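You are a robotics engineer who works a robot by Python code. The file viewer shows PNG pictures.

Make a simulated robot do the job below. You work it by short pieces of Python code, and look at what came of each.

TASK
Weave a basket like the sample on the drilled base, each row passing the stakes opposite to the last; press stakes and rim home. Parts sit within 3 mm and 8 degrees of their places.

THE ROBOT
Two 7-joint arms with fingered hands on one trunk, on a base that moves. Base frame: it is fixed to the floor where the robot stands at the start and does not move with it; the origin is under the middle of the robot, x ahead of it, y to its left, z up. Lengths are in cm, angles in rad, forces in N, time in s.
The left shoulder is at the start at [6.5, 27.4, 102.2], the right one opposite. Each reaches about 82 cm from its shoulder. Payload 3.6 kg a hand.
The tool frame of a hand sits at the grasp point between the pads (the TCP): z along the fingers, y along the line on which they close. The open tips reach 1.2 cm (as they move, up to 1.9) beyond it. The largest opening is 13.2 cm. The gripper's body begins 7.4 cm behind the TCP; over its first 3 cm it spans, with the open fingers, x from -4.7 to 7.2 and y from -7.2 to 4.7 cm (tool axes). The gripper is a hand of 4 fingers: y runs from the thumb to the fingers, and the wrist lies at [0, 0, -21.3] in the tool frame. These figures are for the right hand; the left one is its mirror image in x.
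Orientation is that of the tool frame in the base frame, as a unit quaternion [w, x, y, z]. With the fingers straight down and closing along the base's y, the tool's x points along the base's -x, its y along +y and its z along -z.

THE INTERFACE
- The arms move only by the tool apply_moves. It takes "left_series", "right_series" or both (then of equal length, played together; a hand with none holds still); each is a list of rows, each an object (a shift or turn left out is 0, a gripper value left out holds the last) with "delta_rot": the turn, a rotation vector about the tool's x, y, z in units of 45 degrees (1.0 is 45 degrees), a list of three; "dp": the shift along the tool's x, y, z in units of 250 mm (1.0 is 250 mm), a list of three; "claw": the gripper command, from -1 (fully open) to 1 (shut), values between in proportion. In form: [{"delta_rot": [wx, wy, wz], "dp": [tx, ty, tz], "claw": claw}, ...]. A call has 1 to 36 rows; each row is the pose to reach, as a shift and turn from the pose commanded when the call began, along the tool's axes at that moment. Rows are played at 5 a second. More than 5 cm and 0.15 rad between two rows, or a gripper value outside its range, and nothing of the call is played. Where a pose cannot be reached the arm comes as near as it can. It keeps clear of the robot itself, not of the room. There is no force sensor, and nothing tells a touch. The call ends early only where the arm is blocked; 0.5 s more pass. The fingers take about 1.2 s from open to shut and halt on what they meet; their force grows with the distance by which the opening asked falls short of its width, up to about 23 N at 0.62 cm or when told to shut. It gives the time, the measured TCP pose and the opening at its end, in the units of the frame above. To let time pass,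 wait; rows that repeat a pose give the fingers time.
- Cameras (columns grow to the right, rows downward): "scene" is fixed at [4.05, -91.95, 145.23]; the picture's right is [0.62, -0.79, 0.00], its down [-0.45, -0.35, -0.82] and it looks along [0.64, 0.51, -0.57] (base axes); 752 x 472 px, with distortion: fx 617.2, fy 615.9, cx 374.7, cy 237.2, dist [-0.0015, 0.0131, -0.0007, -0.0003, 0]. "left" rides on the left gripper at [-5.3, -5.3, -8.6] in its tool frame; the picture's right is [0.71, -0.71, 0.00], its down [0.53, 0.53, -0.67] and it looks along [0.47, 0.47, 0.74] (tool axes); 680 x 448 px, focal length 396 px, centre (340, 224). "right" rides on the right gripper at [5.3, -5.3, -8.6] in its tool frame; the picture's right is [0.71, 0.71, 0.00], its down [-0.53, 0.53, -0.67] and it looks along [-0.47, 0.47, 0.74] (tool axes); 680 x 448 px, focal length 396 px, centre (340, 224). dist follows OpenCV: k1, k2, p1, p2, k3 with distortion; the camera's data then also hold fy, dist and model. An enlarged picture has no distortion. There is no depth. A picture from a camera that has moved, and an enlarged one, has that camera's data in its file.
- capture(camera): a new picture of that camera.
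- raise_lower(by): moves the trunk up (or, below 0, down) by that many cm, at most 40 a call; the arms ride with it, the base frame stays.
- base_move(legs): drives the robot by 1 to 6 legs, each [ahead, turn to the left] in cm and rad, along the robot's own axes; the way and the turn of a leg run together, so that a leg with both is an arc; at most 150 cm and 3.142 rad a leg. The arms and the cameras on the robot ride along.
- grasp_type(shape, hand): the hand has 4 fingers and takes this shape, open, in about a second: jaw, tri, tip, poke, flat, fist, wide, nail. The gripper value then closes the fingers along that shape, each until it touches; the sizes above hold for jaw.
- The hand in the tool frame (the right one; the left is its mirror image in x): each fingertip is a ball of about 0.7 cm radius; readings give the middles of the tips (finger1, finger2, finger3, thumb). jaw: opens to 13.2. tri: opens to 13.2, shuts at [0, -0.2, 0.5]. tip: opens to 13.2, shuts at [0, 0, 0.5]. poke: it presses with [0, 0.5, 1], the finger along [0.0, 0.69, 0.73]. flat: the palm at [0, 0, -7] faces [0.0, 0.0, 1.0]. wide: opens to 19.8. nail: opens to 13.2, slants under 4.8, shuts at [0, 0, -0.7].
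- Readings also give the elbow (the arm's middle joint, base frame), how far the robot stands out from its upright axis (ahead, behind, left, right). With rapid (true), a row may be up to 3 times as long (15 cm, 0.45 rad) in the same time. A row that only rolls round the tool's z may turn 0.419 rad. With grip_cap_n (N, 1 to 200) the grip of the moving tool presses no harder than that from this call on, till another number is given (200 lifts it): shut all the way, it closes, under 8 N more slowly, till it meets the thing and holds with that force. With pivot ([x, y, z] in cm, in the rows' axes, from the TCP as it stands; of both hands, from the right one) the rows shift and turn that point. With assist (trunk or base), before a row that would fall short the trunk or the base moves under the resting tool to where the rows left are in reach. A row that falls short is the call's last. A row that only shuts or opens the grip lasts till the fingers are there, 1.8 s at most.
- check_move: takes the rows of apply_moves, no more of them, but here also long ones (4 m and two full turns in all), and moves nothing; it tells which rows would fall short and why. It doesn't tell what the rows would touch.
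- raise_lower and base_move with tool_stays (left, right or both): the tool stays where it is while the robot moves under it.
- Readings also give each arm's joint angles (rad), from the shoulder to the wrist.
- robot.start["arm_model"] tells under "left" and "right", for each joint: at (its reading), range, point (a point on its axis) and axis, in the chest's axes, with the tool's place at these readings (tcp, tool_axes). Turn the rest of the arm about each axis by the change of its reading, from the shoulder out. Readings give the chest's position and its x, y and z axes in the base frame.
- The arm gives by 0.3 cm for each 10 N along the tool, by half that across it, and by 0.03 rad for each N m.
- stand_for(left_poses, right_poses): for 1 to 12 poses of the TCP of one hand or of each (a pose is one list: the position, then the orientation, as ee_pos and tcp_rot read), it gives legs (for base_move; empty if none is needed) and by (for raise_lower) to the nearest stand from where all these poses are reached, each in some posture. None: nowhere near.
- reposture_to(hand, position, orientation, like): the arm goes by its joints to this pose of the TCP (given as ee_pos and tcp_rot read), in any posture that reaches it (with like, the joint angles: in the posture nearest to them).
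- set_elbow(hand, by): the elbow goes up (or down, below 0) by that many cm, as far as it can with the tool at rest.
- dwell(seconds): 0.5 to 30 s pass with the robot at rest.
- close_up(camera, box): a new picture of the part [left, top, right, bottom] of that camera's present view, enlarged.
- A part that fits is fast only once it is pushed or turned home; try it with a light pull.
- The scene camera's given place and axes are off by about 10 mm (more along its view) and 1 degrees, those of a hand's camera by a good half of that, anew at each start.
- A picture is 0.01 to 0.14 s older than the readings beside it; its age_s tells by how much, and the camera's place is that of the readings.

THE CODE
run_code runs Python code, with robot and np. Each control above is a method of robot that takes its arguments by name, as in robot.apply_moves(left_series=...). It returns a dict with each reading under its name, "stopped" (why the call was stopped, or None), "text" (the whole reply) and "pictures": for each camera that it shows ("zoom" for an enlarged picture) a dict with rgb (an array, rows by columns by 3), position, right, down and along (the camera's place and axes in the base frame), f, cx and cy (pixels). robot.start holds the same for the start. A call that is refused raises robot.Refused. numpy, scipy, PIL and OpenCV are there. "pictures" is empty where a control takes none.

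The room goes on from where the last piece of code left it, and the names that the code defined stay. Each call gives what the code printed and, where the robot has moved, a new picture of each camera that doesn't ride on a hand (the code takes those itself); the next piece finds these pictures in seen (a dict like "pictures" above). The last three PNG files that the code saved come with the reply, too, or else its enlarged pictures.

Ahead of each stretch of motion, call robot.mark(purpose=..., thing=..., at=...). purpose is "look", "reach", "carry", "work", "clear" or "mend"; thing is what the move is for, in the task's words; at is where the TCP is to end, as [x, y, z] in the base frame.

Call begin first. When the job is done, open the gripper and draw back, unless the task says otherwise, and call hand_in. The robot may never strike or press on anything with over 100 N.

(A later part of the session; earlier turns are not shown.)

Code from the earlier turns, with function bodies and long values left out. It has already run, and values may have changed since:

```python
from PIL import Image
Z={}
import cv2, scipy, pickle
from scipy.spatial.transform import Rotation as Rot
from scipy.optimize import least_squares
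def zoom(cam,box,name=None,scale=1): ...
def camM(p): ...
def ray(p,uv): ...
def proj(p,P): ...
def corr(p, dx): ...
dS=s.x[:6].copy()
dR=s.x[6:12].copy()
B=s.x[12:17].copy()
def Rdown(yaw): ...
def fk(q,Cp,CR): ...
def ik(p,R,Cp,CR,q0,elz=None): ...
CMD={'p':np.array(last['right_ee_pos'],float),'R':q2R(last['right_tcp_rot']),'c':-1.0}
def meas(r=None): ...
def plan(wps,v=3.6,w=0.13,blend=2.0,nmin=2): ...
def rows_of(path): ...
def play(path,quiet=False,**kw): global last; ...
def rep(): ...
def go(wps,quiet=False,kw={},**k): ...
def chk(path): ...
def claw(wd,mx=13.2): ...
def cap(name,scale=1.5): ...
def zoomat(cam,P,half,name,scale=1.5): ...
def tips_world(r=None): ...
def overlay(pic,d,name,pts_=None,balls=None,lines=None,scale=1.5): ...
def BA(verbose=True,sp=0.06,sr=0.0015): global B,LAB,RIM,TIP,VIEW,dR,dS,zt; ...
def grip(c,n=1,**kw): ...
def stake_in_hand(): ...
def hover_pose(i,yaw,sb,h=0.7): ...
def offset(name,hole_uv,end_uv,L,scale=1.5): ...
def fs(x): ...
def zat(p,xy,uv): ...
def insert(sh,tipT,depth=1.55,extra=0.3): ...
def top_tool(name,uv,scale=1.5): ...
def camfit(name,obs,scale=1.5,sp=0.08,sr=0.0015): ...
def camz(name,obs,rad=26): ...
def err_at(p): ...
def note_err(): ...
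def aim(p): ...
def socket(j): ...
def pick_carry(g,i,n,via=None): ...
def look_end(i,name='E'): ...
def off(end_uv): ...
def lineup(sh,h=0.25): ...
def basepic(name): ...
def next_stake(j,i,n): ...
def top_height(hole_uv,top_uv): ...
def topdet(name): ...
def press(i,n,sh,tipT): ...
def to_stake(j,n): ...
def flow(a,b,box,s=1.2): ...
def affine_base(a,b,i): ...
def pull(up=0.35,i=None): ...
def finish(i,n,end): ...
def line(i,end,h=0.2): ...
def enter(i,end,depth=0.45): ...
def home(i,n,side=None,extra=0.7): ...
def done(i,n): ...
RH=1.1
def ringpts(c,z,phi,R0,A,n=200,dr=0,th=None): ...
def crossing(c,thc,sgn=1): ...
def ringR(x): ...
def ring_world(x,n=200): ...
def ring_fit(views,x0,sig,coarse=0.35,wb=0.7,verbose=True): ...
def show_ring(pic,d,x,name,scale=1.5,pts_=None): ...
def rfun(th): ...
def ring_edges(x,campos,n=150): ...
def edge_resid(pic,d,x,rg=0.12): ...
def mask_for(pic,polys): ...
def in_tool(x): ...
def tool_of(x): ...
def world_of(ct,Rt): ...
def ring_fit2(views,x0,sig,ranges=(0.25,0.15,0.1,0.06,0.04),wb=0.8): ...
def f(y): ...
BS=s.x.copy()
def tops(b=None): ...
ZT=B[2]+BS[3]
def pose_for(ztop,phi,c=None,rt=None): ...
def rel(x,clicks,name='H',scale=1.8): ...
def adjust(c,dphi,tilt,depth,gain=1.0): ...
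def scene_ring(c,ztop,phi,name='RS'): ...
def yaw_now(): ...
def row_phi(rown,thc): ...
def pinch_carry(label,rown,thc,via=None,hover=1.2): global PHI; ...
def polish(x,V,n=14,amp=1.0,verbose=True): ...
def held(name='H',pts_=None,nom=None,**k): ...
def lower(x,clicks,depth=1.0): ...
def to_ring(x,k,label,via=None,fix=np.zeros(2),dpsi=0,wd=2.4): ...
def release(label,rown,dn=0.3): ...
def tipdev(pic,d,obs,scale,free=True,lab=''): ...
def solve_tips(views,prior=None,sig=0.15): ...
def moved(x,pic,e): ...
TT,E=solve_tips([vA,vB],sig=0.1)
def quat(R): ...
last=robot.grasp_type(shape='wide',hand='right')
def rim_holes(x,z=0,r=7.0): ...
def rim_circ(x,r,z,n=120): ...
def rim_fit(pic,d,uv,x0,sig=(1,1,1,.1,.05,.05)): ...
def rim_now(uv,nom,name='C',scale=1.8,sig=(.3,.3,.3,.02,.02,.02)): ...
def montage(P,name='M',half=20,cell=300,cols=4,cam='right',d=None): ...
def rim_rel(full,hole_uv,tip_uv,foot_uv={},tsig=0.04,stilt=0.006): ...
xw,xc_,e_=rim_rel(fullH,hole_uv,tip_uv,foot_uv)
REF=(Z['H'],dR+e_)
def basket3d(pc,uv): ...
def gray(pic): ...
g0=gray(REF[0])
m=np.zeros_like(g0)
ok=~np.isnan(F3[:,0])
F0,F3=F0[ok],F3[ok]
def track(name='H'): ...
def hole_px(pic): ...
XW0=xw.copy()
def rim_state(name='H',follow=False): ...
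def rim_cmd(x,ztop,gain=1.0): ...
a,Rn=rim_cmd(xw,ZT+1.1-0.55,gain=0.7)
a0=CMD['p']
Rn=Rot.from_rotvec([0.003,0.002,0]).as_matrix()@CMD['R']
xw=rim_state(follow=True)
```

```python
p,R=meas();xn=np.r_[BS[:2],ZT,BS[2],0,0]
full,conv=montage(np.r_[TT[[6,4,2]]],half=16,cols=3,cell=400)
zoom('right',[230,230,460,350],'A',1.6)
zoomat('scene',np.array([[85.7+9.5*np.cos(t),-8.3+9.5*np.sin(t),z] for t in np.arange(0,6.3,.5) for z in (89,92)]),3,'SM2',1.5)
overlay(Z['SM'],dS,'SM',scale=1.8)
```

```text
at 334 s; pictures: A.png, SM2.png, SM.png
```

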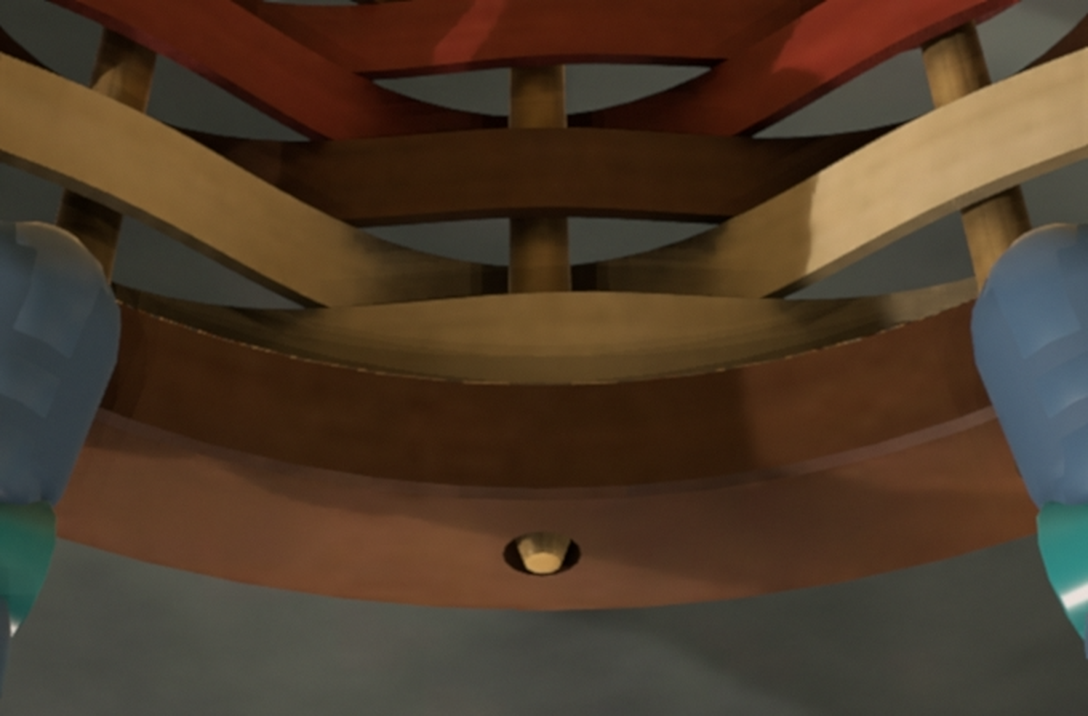

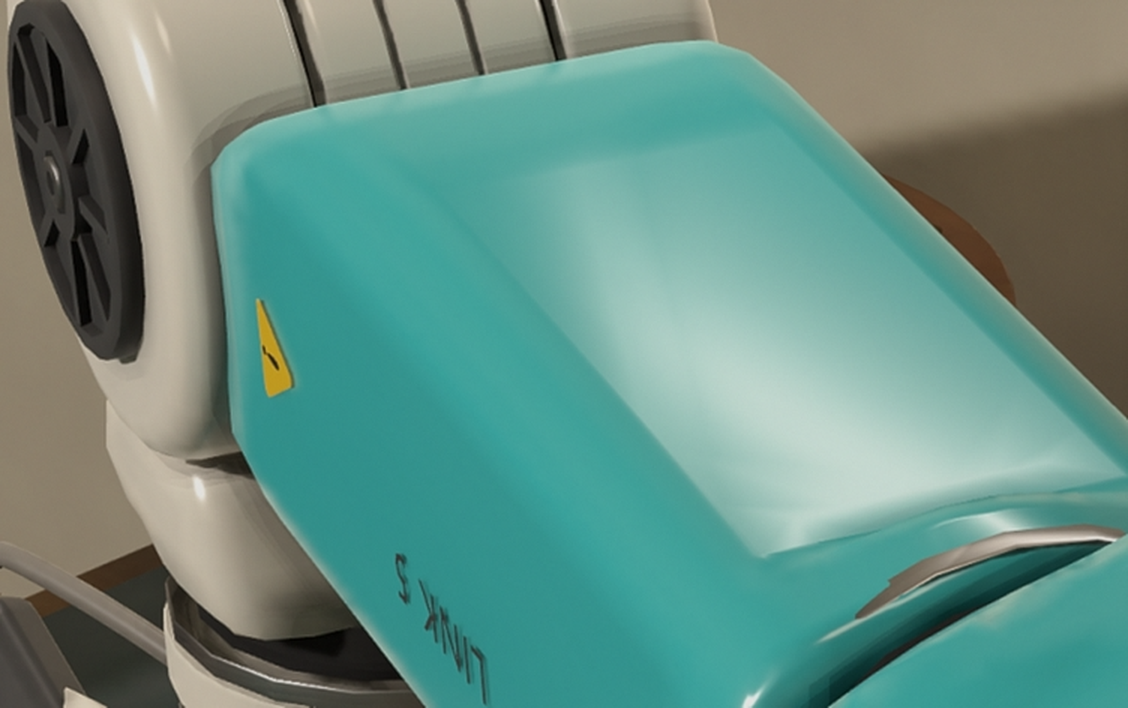

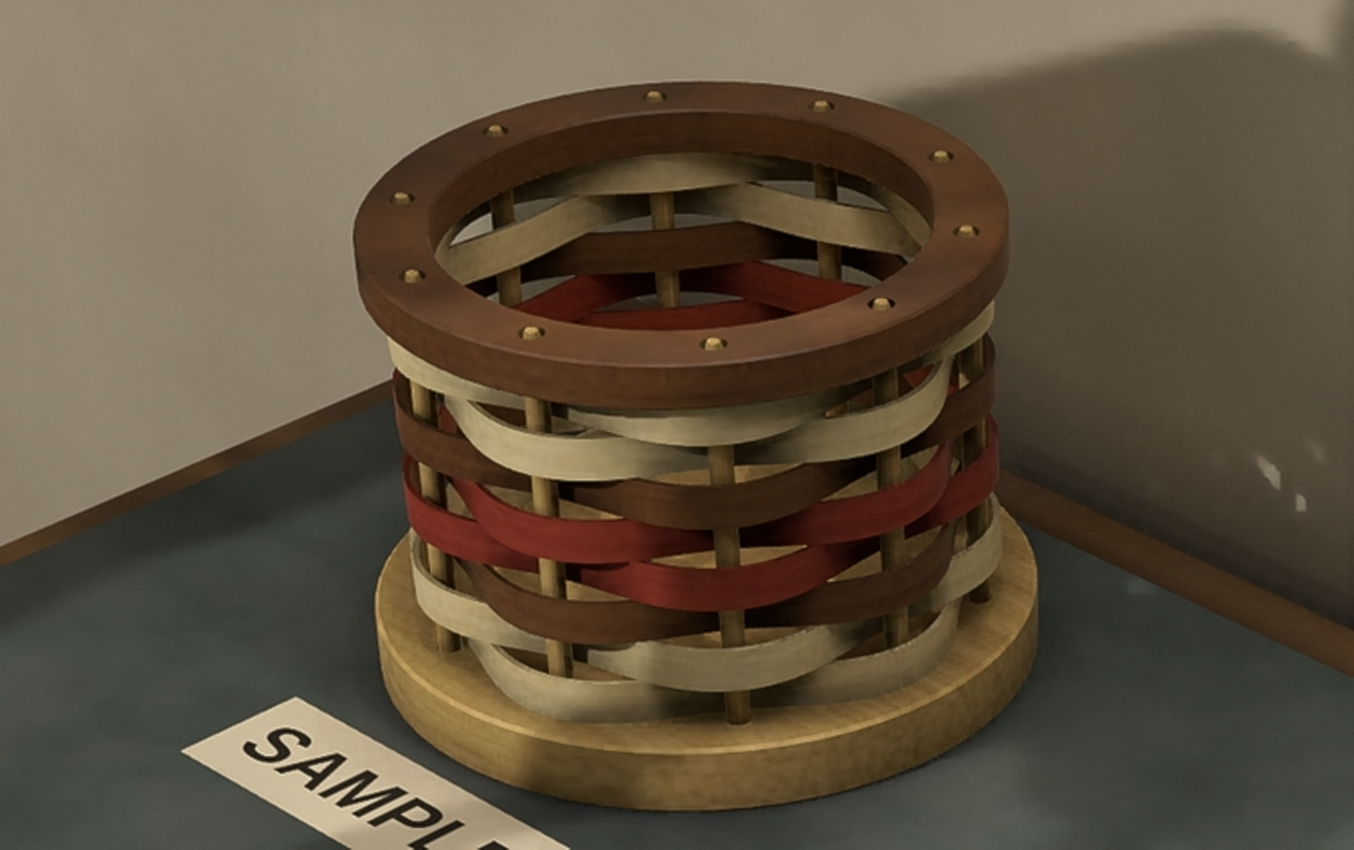

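```python
import shutil;shutil.copy('M.png','M0.png')
a0=CMD['p']
play([(a0-[0,0,h],CMD['R'],CMD['c']) for h in (.25,.5)])
print(last['right_fingertips'],last['right_grip_width'])
full,conv=montage(np.r_[TT[[6,4,2]]],half=16,cols=3,cell=400)
Image.fromarray(np.vstack([np.array(Image.open('M0.png')),np.array(Image.open('M.png'))])).save('M.png')
cap('C',1.6)
```

```text
t 336.3 tcp [ 55.51 -36.31  91.55] err [-0.1  -0.08  1.01] rot err [-0.0011 -0.0074  0.0042] w 9.86 elb [40.64, -60.88, 112.29] q [ 1.82  1.73 -1.46  2.16 -1.21  1.55 -1.18]
[[5.41, 0.0, 0.62], [0.02, 5.53, 0.56], [-5.5, 0.07, 0.62], [0.07, -5.48, 0.5]] 9.86
at 338 s; pictures: scene, M0.png, M.png, C.png
```

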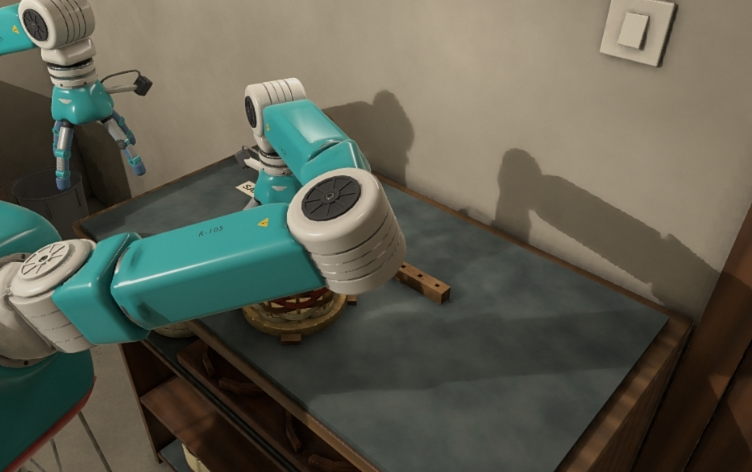

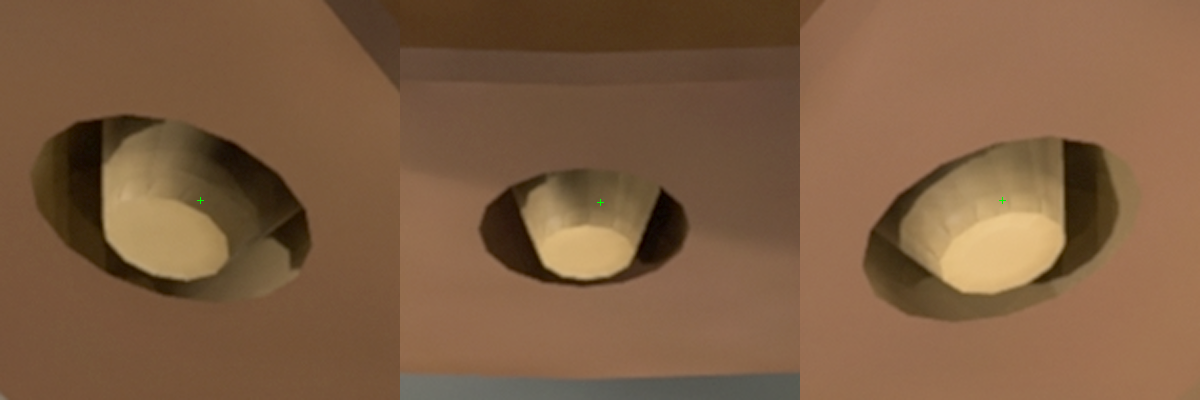

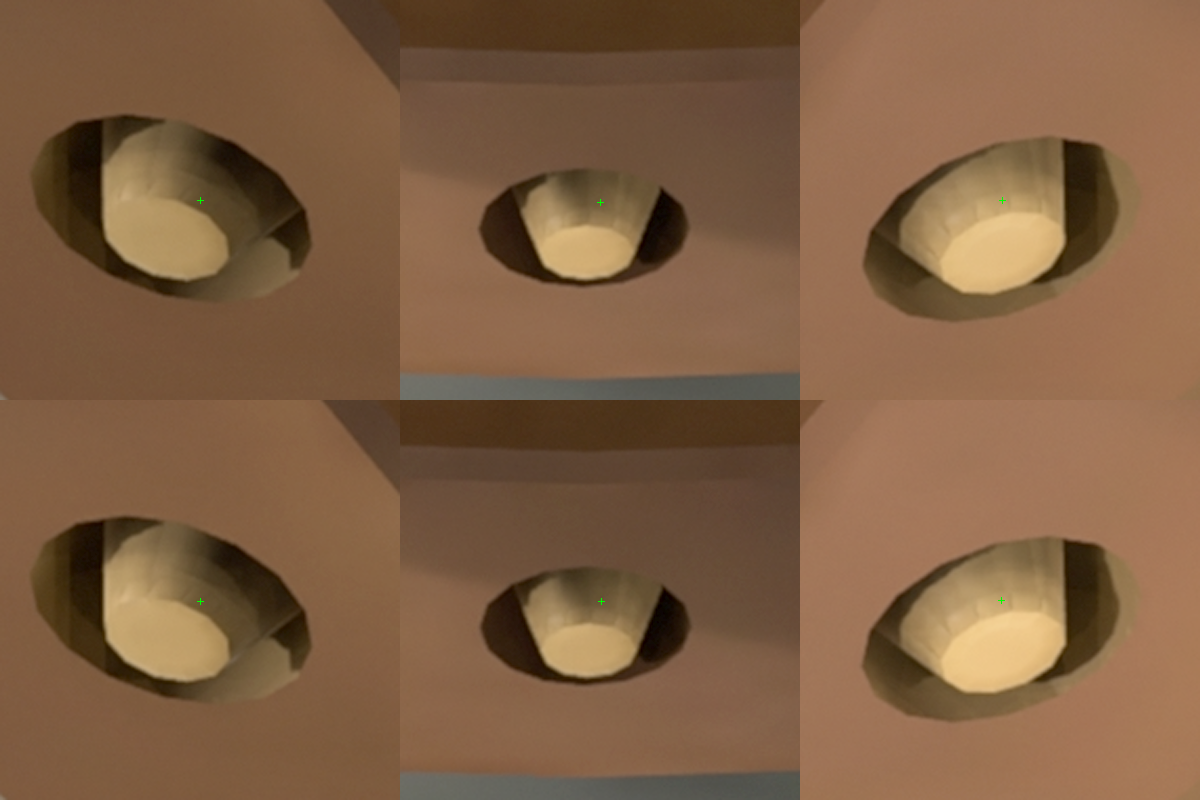

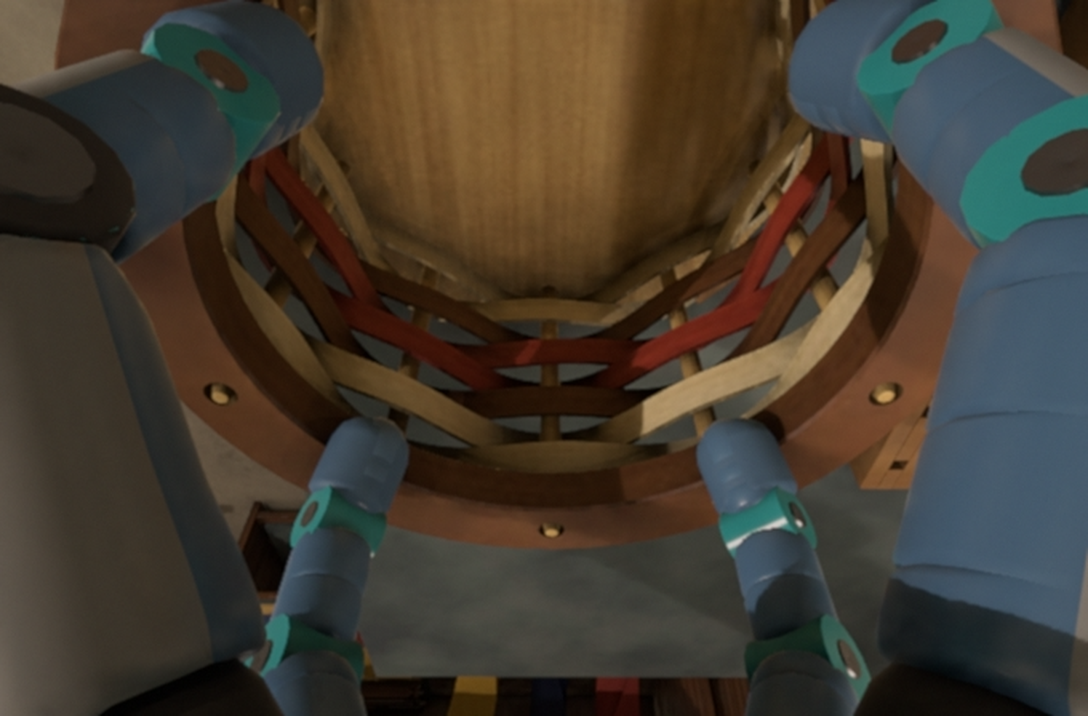

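```python
shutil.copy('M.png','M1.png')
robot.mark(purpose='work',thing='rim',at=[BS[0],BS[1],91.85])
zoomat('scene',np.array([[BS[0]+10*np.cos(t),BS[1]+10*np.sin(t),80] for t in np.radians(np.arange(160,320,10))]),8,'P0',1)
a0=CMD['p'].copy();zN=91.55+0.08
play([(np.r_[a0[:2],z],CMD['R'],CMD['c']) for z in (91.1,zN,zN+0.2,zN+0.35)])
print(last['right_fingertips'],last['right_grip_width'])
full,conv=montage(np.r_[TT[[6,4,2]]]+[0,0,0.25],half=16,cols=3,cell=400)
zoomat('scene',np.array([[BS[0]+10*np.cos(t),BS[1]+10*np.sin(t),80] for t in np.radians(np.arange(160,320,10))]),8,'P1',1)
Image.fromarray(np.vstack([np.array(Image.open('P0.png')),np.array(Image.open('P1.png'))])).save('P1.png')
```

```text
t 339.9 tcp [ 55.51 -36.33  91.59] err [-0.1  -0.1  -0.39] rot err [ 0.0019 -0.0041  0.0042] w 9.91 elb [40.29, -61.13, 112.53] q [ 1.82  1.73 -1.46  2.17 -1.2   1.56 -1.18]
[[5.41, 0.0, 0.62], [0.02, 5.53, 0.56], [-5.5, 0.07, 0.62], [0.07, -5.48, 0.5]] 9.91
at 341 s; pictures: scene, P0.png, M.png, P1.png
```

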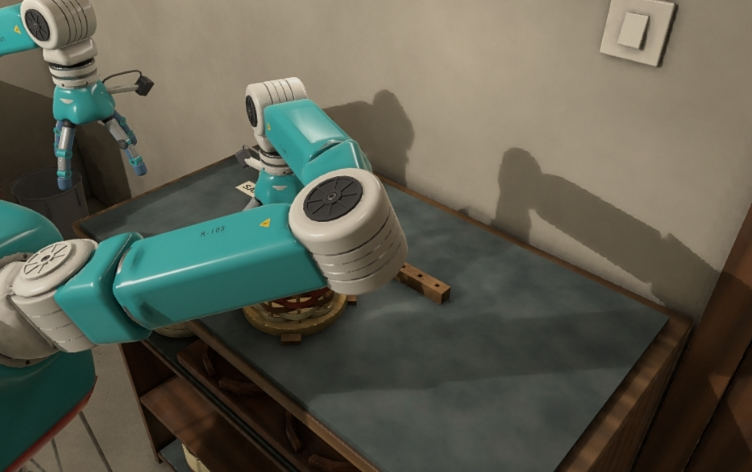

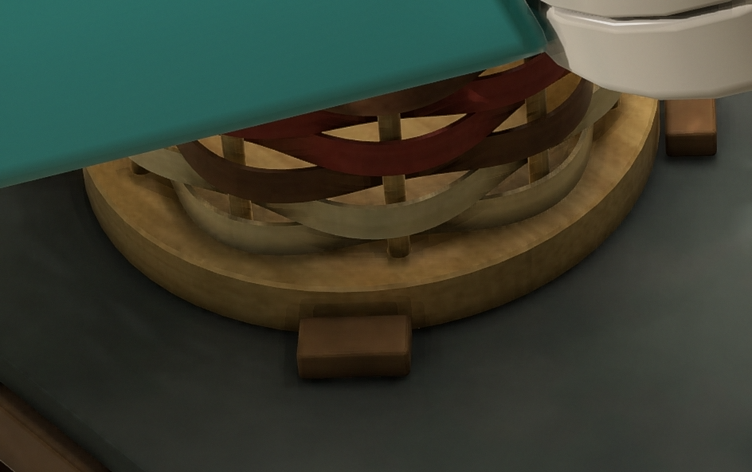

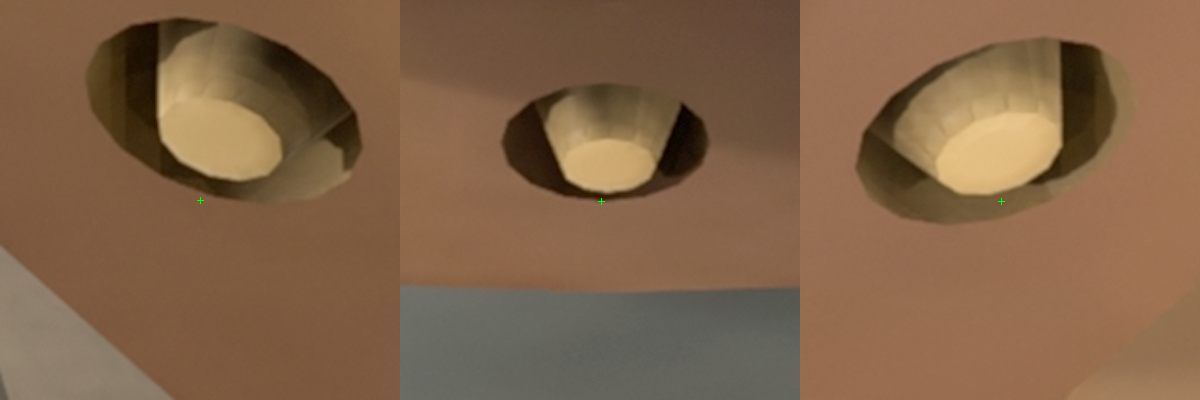

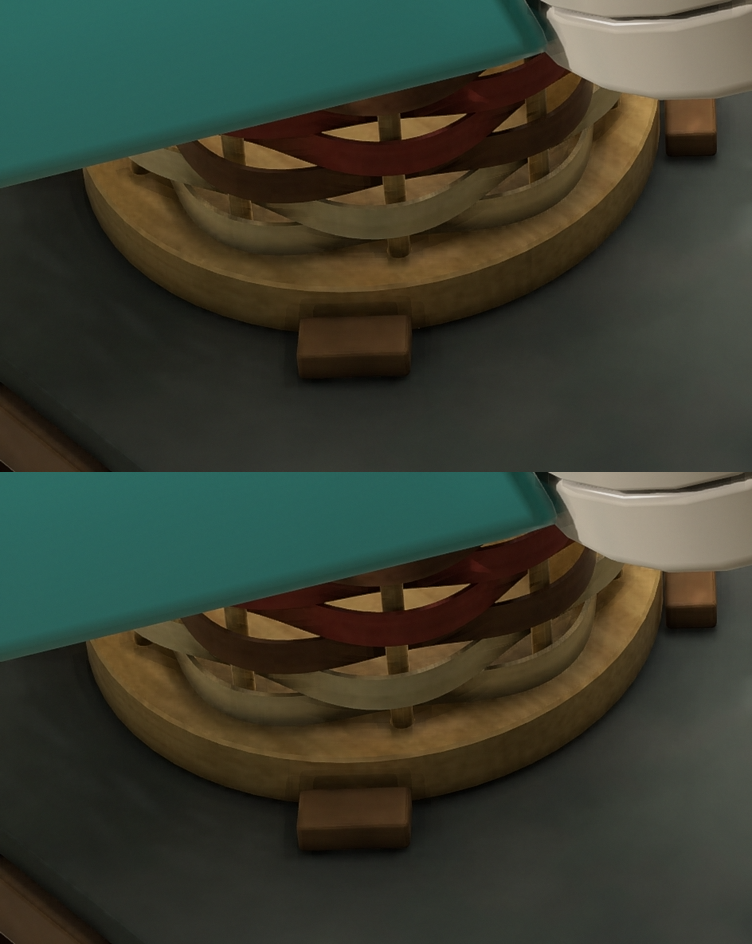

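```python
Cp=np.array(last['chest position']);CR=np.array(last['chest axes']).T;q0=np.array(last['right_joint angles'])
cam=corr(Z['P1'],dS)['position'];tg=np.array([[BS[0]+8*np.cos(t),BS[1]+8*np.sin(t),z] for t in np.arange(0,6.3,.7) for z in (81,91.4)])
def clear_of(J,tcp):
    S_=np.r_[np.linspace(J[1],J[3],25),np.linspace(J[3],J[5],25),np.linspace(J[5],tcp,15)];m=1e9
    for t in tg:
        d=(t-cam)/np.linalg.norm(t-cam);v=S_-cam;m=min(m,np.linalg.norm(v-np.outer(v@d,d),axis=1).min())
    return m
for c_ in ((55.5,-36.3,104),(55.5,-36.3,108),(60,-32,104),(62,-30,106),(65,-34,104),(52,-40,108),(48,-42,110)):
    q=q0
    for f in (.33,.66,1): q,e,J=ik(meas()[0]*(1-f)+np.array(c_)*f,Rdown(222),Cp,CR,q)
    print(c_,round(e,2),J[3].round(0),round(clear_of(J,np.array(c_)),1))
print('now',round(clear_of(fk(q0,Cp,CR)[2],meas()[0]),1))
```

```text
(55.5, -36.3, 104) 0.0 [ 41. -59. 115.] 0.6
(55.5, -36.3, 108) 0.0 [ 42. -58. 116.] 0.6
(60, -32, 104) 0.0 [ 45. -55. 116.] 1.9
(62, -30, 106) 0.0 [ 47. -52. 117.] 3.6
(65, -34, 104) 0.0 [ 46. -54. 116.] 2.3
(52, -40, 108) 0.0 [ 38. -61. 116.] 0.5
(48, -42, 110) 1.46 [ 35. -62. 117.] 1.0
now 0.1
at 341 s; pictures: none, as the robot has not moved
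```

```python
for c_ in ((66,-24,103),(68,-26,102),(64,-22,104),(70,-28,102),(66,-24,106)):
    q=q0
    for f in (.33,.66,1): q,e,J=ik(meas()[0]*(1-f)+np.array(c_)*f,Rdown(222),Cp,CR,q)
    print(c_,round(e,2),J[3].round(0),q.round(2),round(clear_of(J,np.array(c_)),1))
a0=CMD['p'].copy()
path=plan([(np.r_[a0[:2],95.0],None,None,1.5),((66,-24,103),None,-1.0)],blend=2.0);chk(path)
```

```text
(66, -24, 103) 0.0 [ 50. -47. 116.] [ 2.02  1.17 -1.42  1.43 -1.15  1.81 -1.26] 5.7
(68, -26, 102) 0.0 [ 50. -47. 116.] [ 1.99  1.18 -1.44  1.38 -1.18  1.8  -1.34] 5.1
(64, -22, 104) 0.0 [ 50. -46. 117.] [ 2.05  1.14 -1.41  1.47 -1.12  1.82 -1.18] 6.5
(70, -28, 102) 0.0 [ 50. -47. 115.] [ 1.98  1.19 -1.45  1.29 -1.21  1.82 -1.44] 4.9
(66, -24, 106) 0.0 [ 50. -46. 117.] [ 2.07  1.14 -1.42  1.35 -1.14  1.88 -1.28] 6.7
every row is in reach
right fingertips at the last pose, as now bent (base frame): [[69.8, -20.4, 102.3], [69.4, -28.2, 102.3], [61.6, -27.8, 102.3], [62.1, -20.0, 102.3]]
at 343 s; pictures: scene
```

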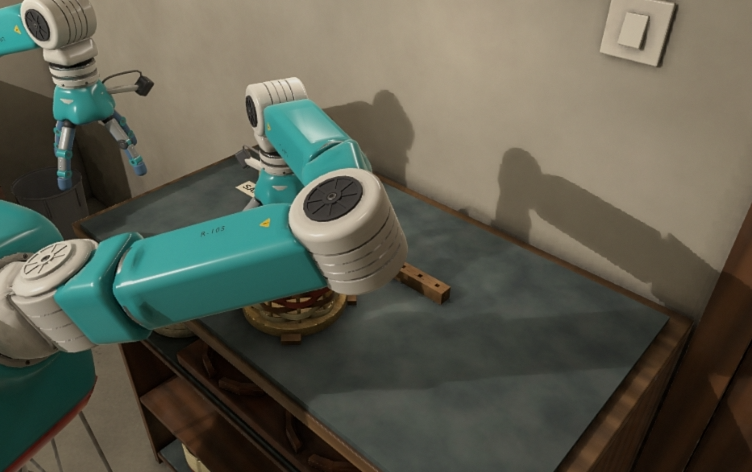

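```python
robot.mark(purpose='clear',thing='rim',at=[66,-24,105])
a0=CMD['p'].copy();aN=np.r_[a0[:2],zN-0.1];ci=claw(7.8,19.8)
play([(aN,CMD['R'],CMD['c']),(aN,CMD['R'],ci)],grip_cap_n=18)
print(last['right_fingertips'],last['right_grip_width'])
assert last['right_grip_width']<8.6
path=plan([(np.r_[a0[:2],95.5],None,None,1.6),((58,-33.5,98.5),None,None,3.0),((66,-24,105),None,-1.0)],blend=2.0);assert chk(path);play(path)
print(last['right_grip_width'])
zoomat('scene',np.array([[BS[0]+9.5*np.cos(t),BS[1]+9.5*np.sin(t),z] for t in np.arange(0,6.3,.5) for z in (79.4,92)]),3,'FIN',1.7)
cap('C',1.8)
```

```text
t 344.1 tcp [ 55.43 -36.26  91.35] err [-0.18 -0.03 -0.18] rot err [ 0.0019 -0.0041  0.0042] w 9.01 elb [40.42, -61.1, 112.48] q [ 1.82  1.73 -1.46  2.17 -1.21  1.55 -1.18]
[[4.98, -0.02, 0.55], [-0.03, 4.92, 0.51], [-5.05, 0.04, 0.49], [0.01, -4.95, 0.55]] 9.01
Traceback (most recent call last):
  File "code171", line 5, in <module>
    assert last['right_grip_width']<8.6
           ^^^^^^^^^^^^^^^^^^^^^^^^^^^^
AssertionError
at 344 s; pictures: scene
```

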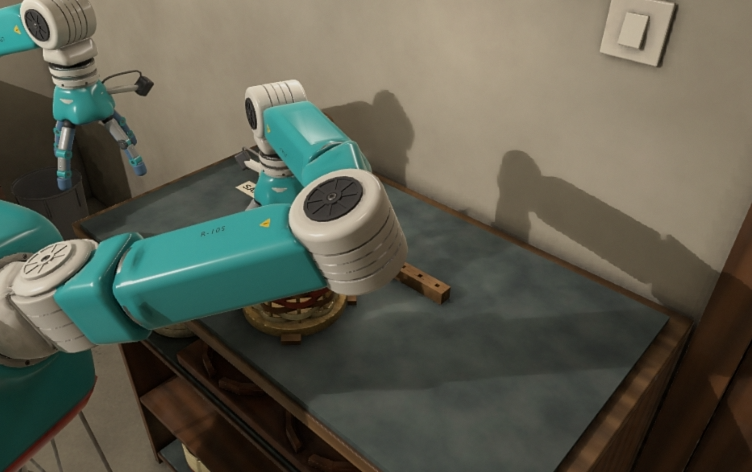

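```python
r=robot.capture(camera='right');print({k:r[k] for k in r if k.startswith('right_') and ('tip' in k or 'width' in k)})
cap('C',1.6)
```

```text
{}
at 344 s; pictures: C.png
```

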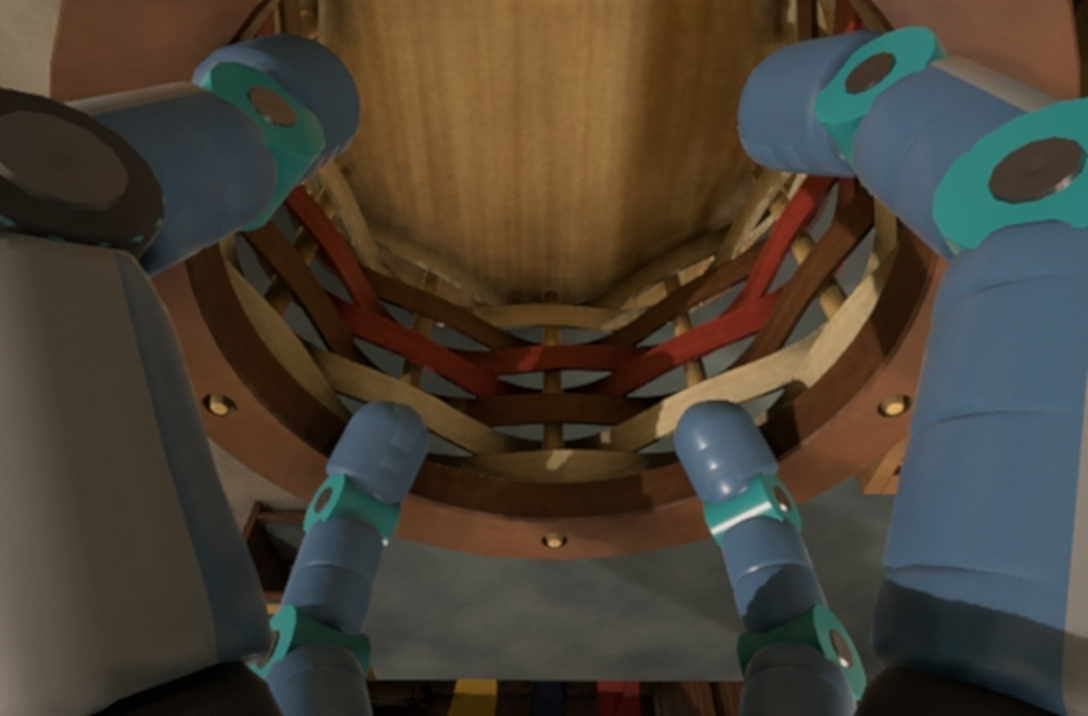

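```python
path=plan([(np.r_[a0[:2],95.5],None,None,1.6),((58,-33.5,98.5),None,None,3.0),((66,-24,105),None,-1.0)],blend=2.0);assert chk(path);play(path)
print(last['right_grip_width'])
zoomat('scene',np.array([[BS[0]+9.5*np.cos(t),BS[1]+9.5*np.sin(t),z] for t in np.arange(0,6.3,.5) for z in (79.4,92)]),3,'FIN',1.7)
cap('C',1.8)
```

```text
every row is in reach
right fingertips at the last pose, as now bent (base frame): [[69.2, -20.9, 104.4], [68.9, -27.6, 104.4], [62.2, -27.2, 104.4], [62.5, -20.4, 104.4]]
t 347.4 tcp [ 65.65 -24.23 105.01] err [-0.35 -0.23  0.01] rot err [ 0.0019 -0.0041  0.0042] w 19.14 elb [49.76, -46.41, 116.91] q [ 2.04  1.16 -1.38  1.4  -1.15  1.87 -1.25]
19.14
at 348 s; pictures: scene, FIN.png, C.png
```

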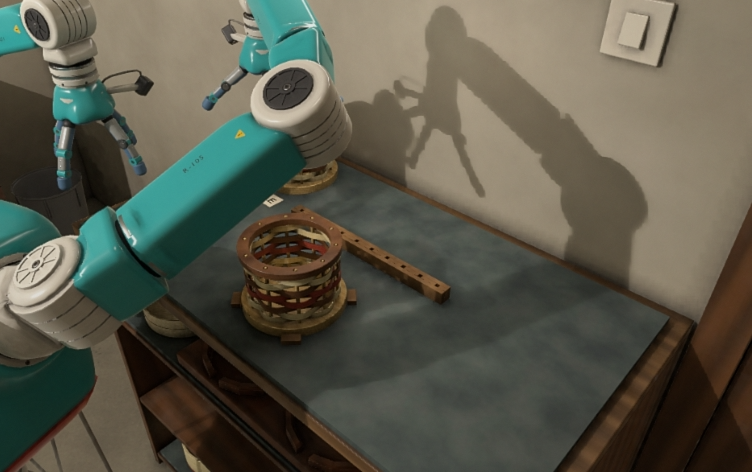

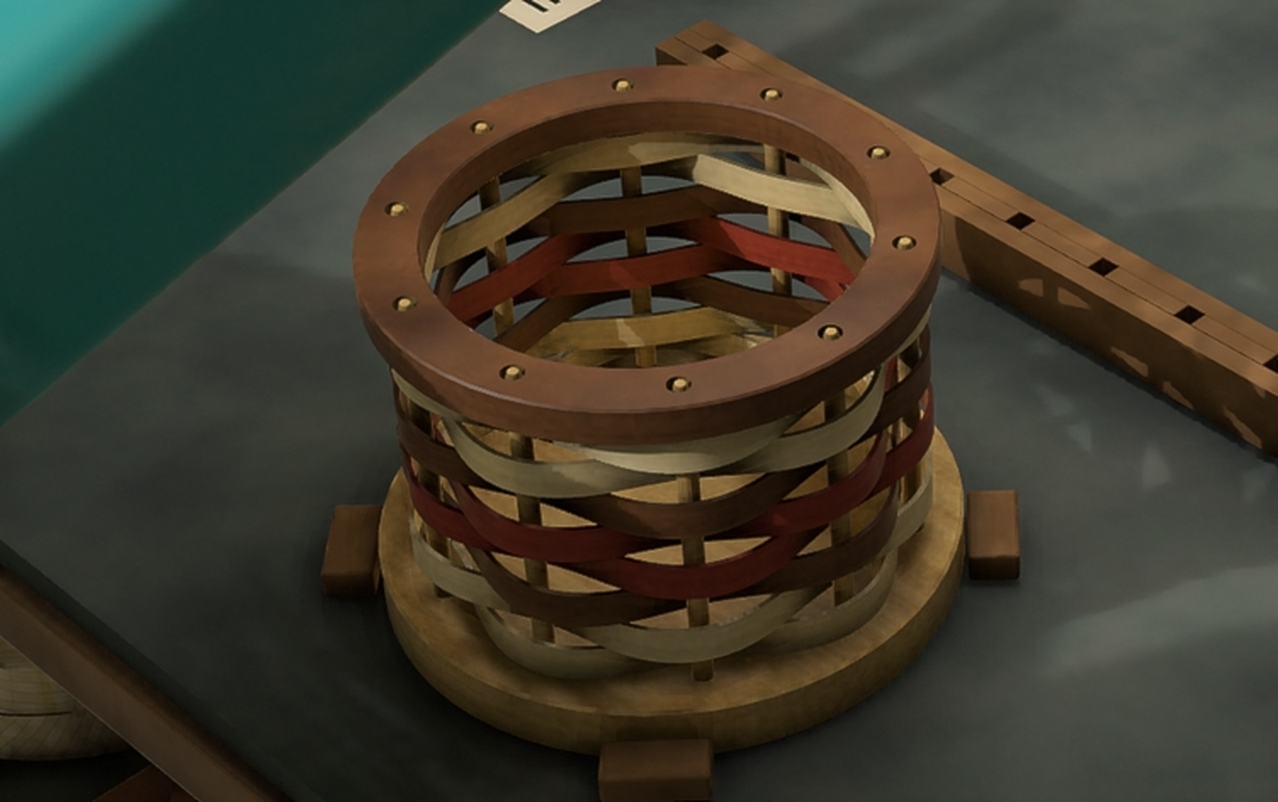

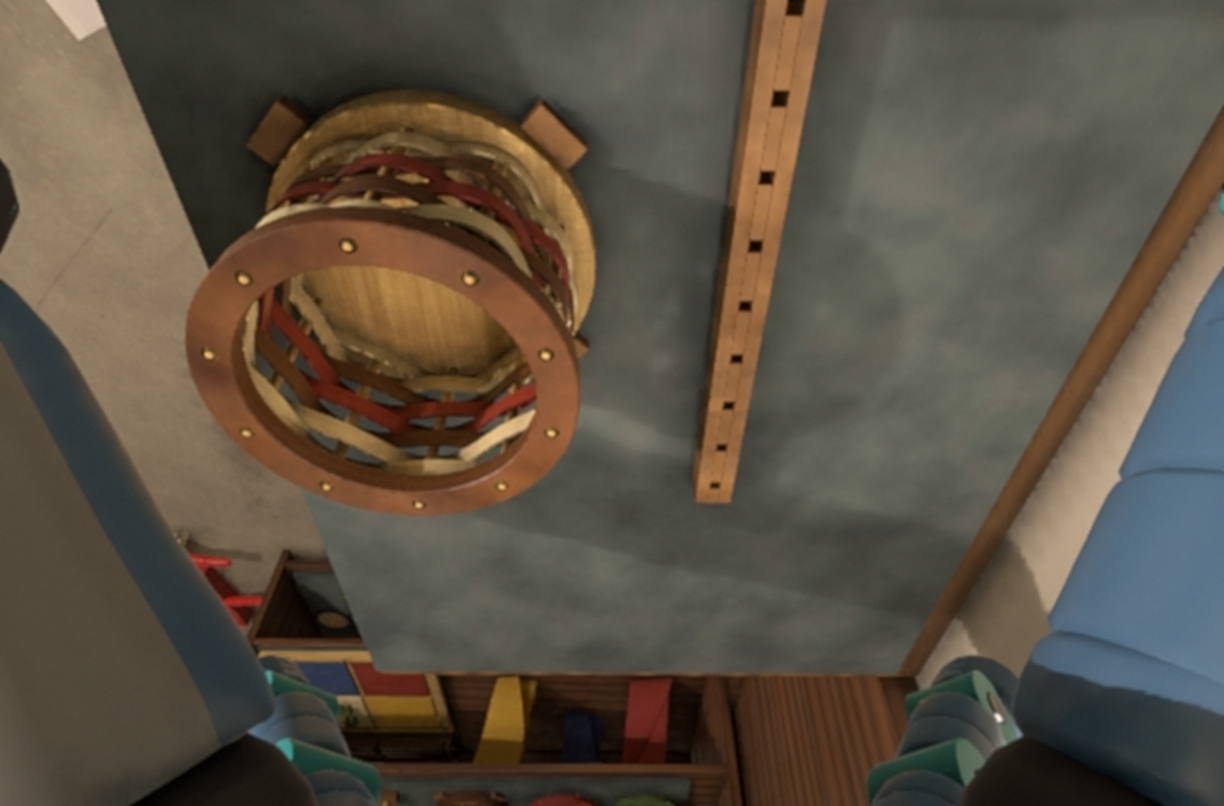

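```python
zoomat('scene',np.array([[BS[0]+8*np.cos(t),BS[1]+8*np.sin(t),z] for t in np.arange(0,6.3,.5) for z in (89.5,91.5)]),2,'FIN2',1.7)
zoom('right',[90,40,345,300],'FIN3',1.6)
xf=rim_fit(Z['FIN'],dS,np.array([(622,87),(771,95),(878,154),(904,244),(830,334),(679,385),(512,374),(403,305),(396,210),(482,129)])/1.7,np.r_[BS[:2],91.3,BS[2],0,0])
print('rim top over base',round(xf[2]-B[2],2))
a=np.array(Image.open('FIN.png').resize((752,472)));b=np.asarray(Z['SM']['rgb']);Image.fromarray(np.hstack([a[:,150:650],b[:,130:630]])).save('CMP.png')
```

```text
rim [ 55.45 -36.39  91.32] [50.56 -0.08  0.1 ] px 0.65 [0, 9, 8, 7, 6, 5, 4, 3, 2, 1]
rim top over base 10.09
at 351 s; pictures: FIN2.png, FIN3.png, CMP.png
```

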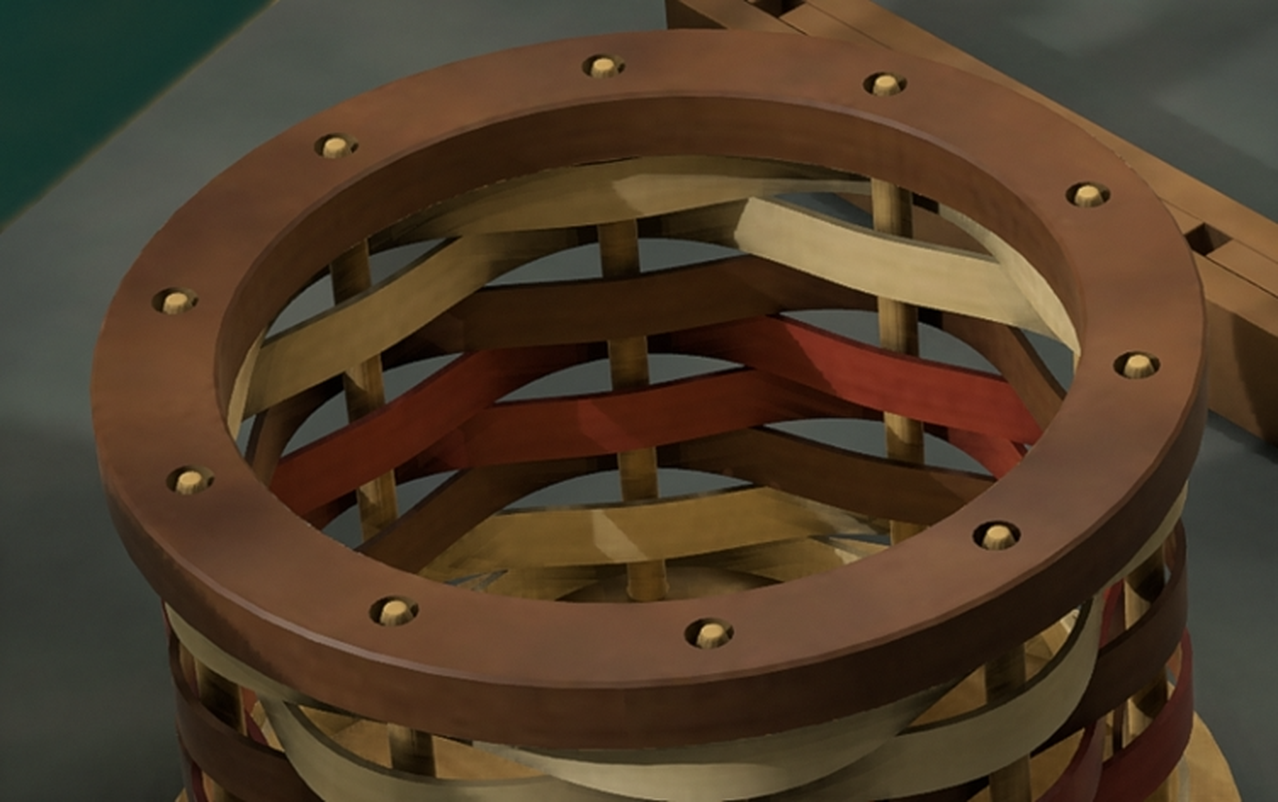

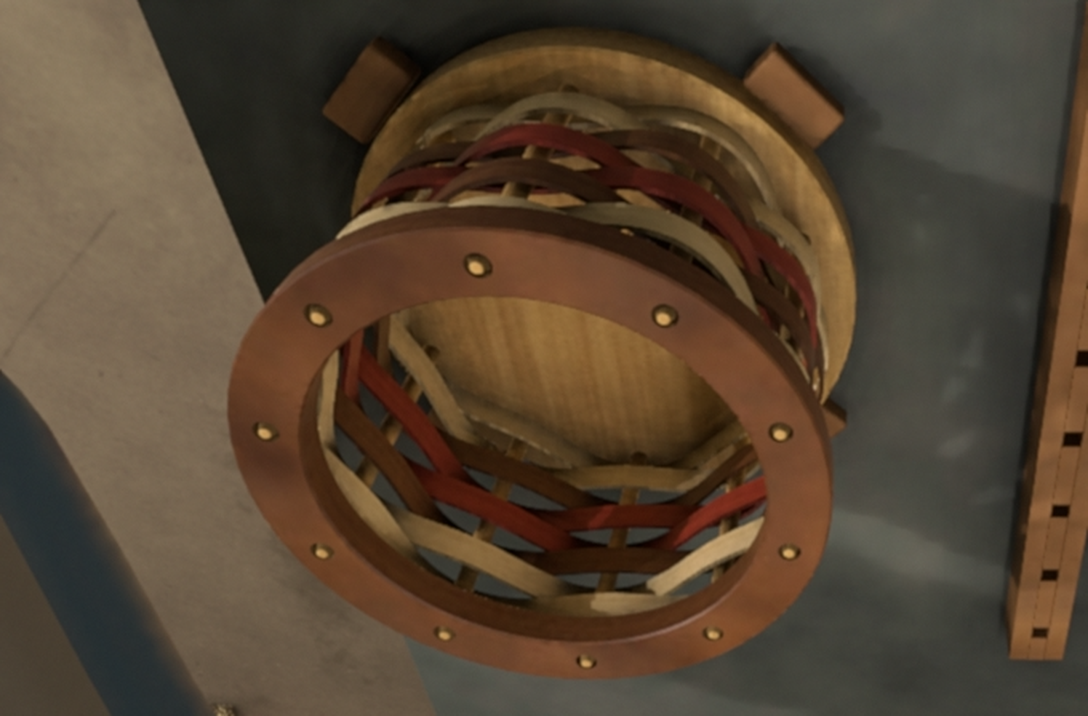

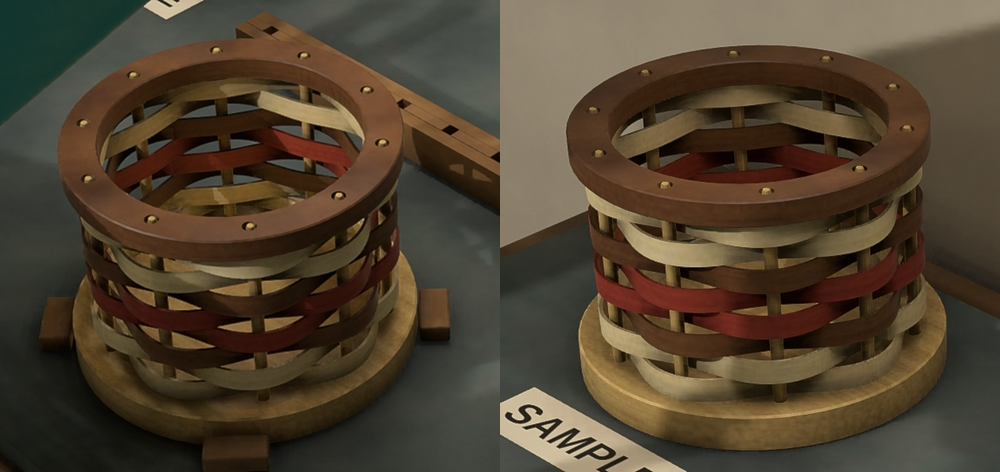

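Request:
hand_in()

```text
Handed in.
```

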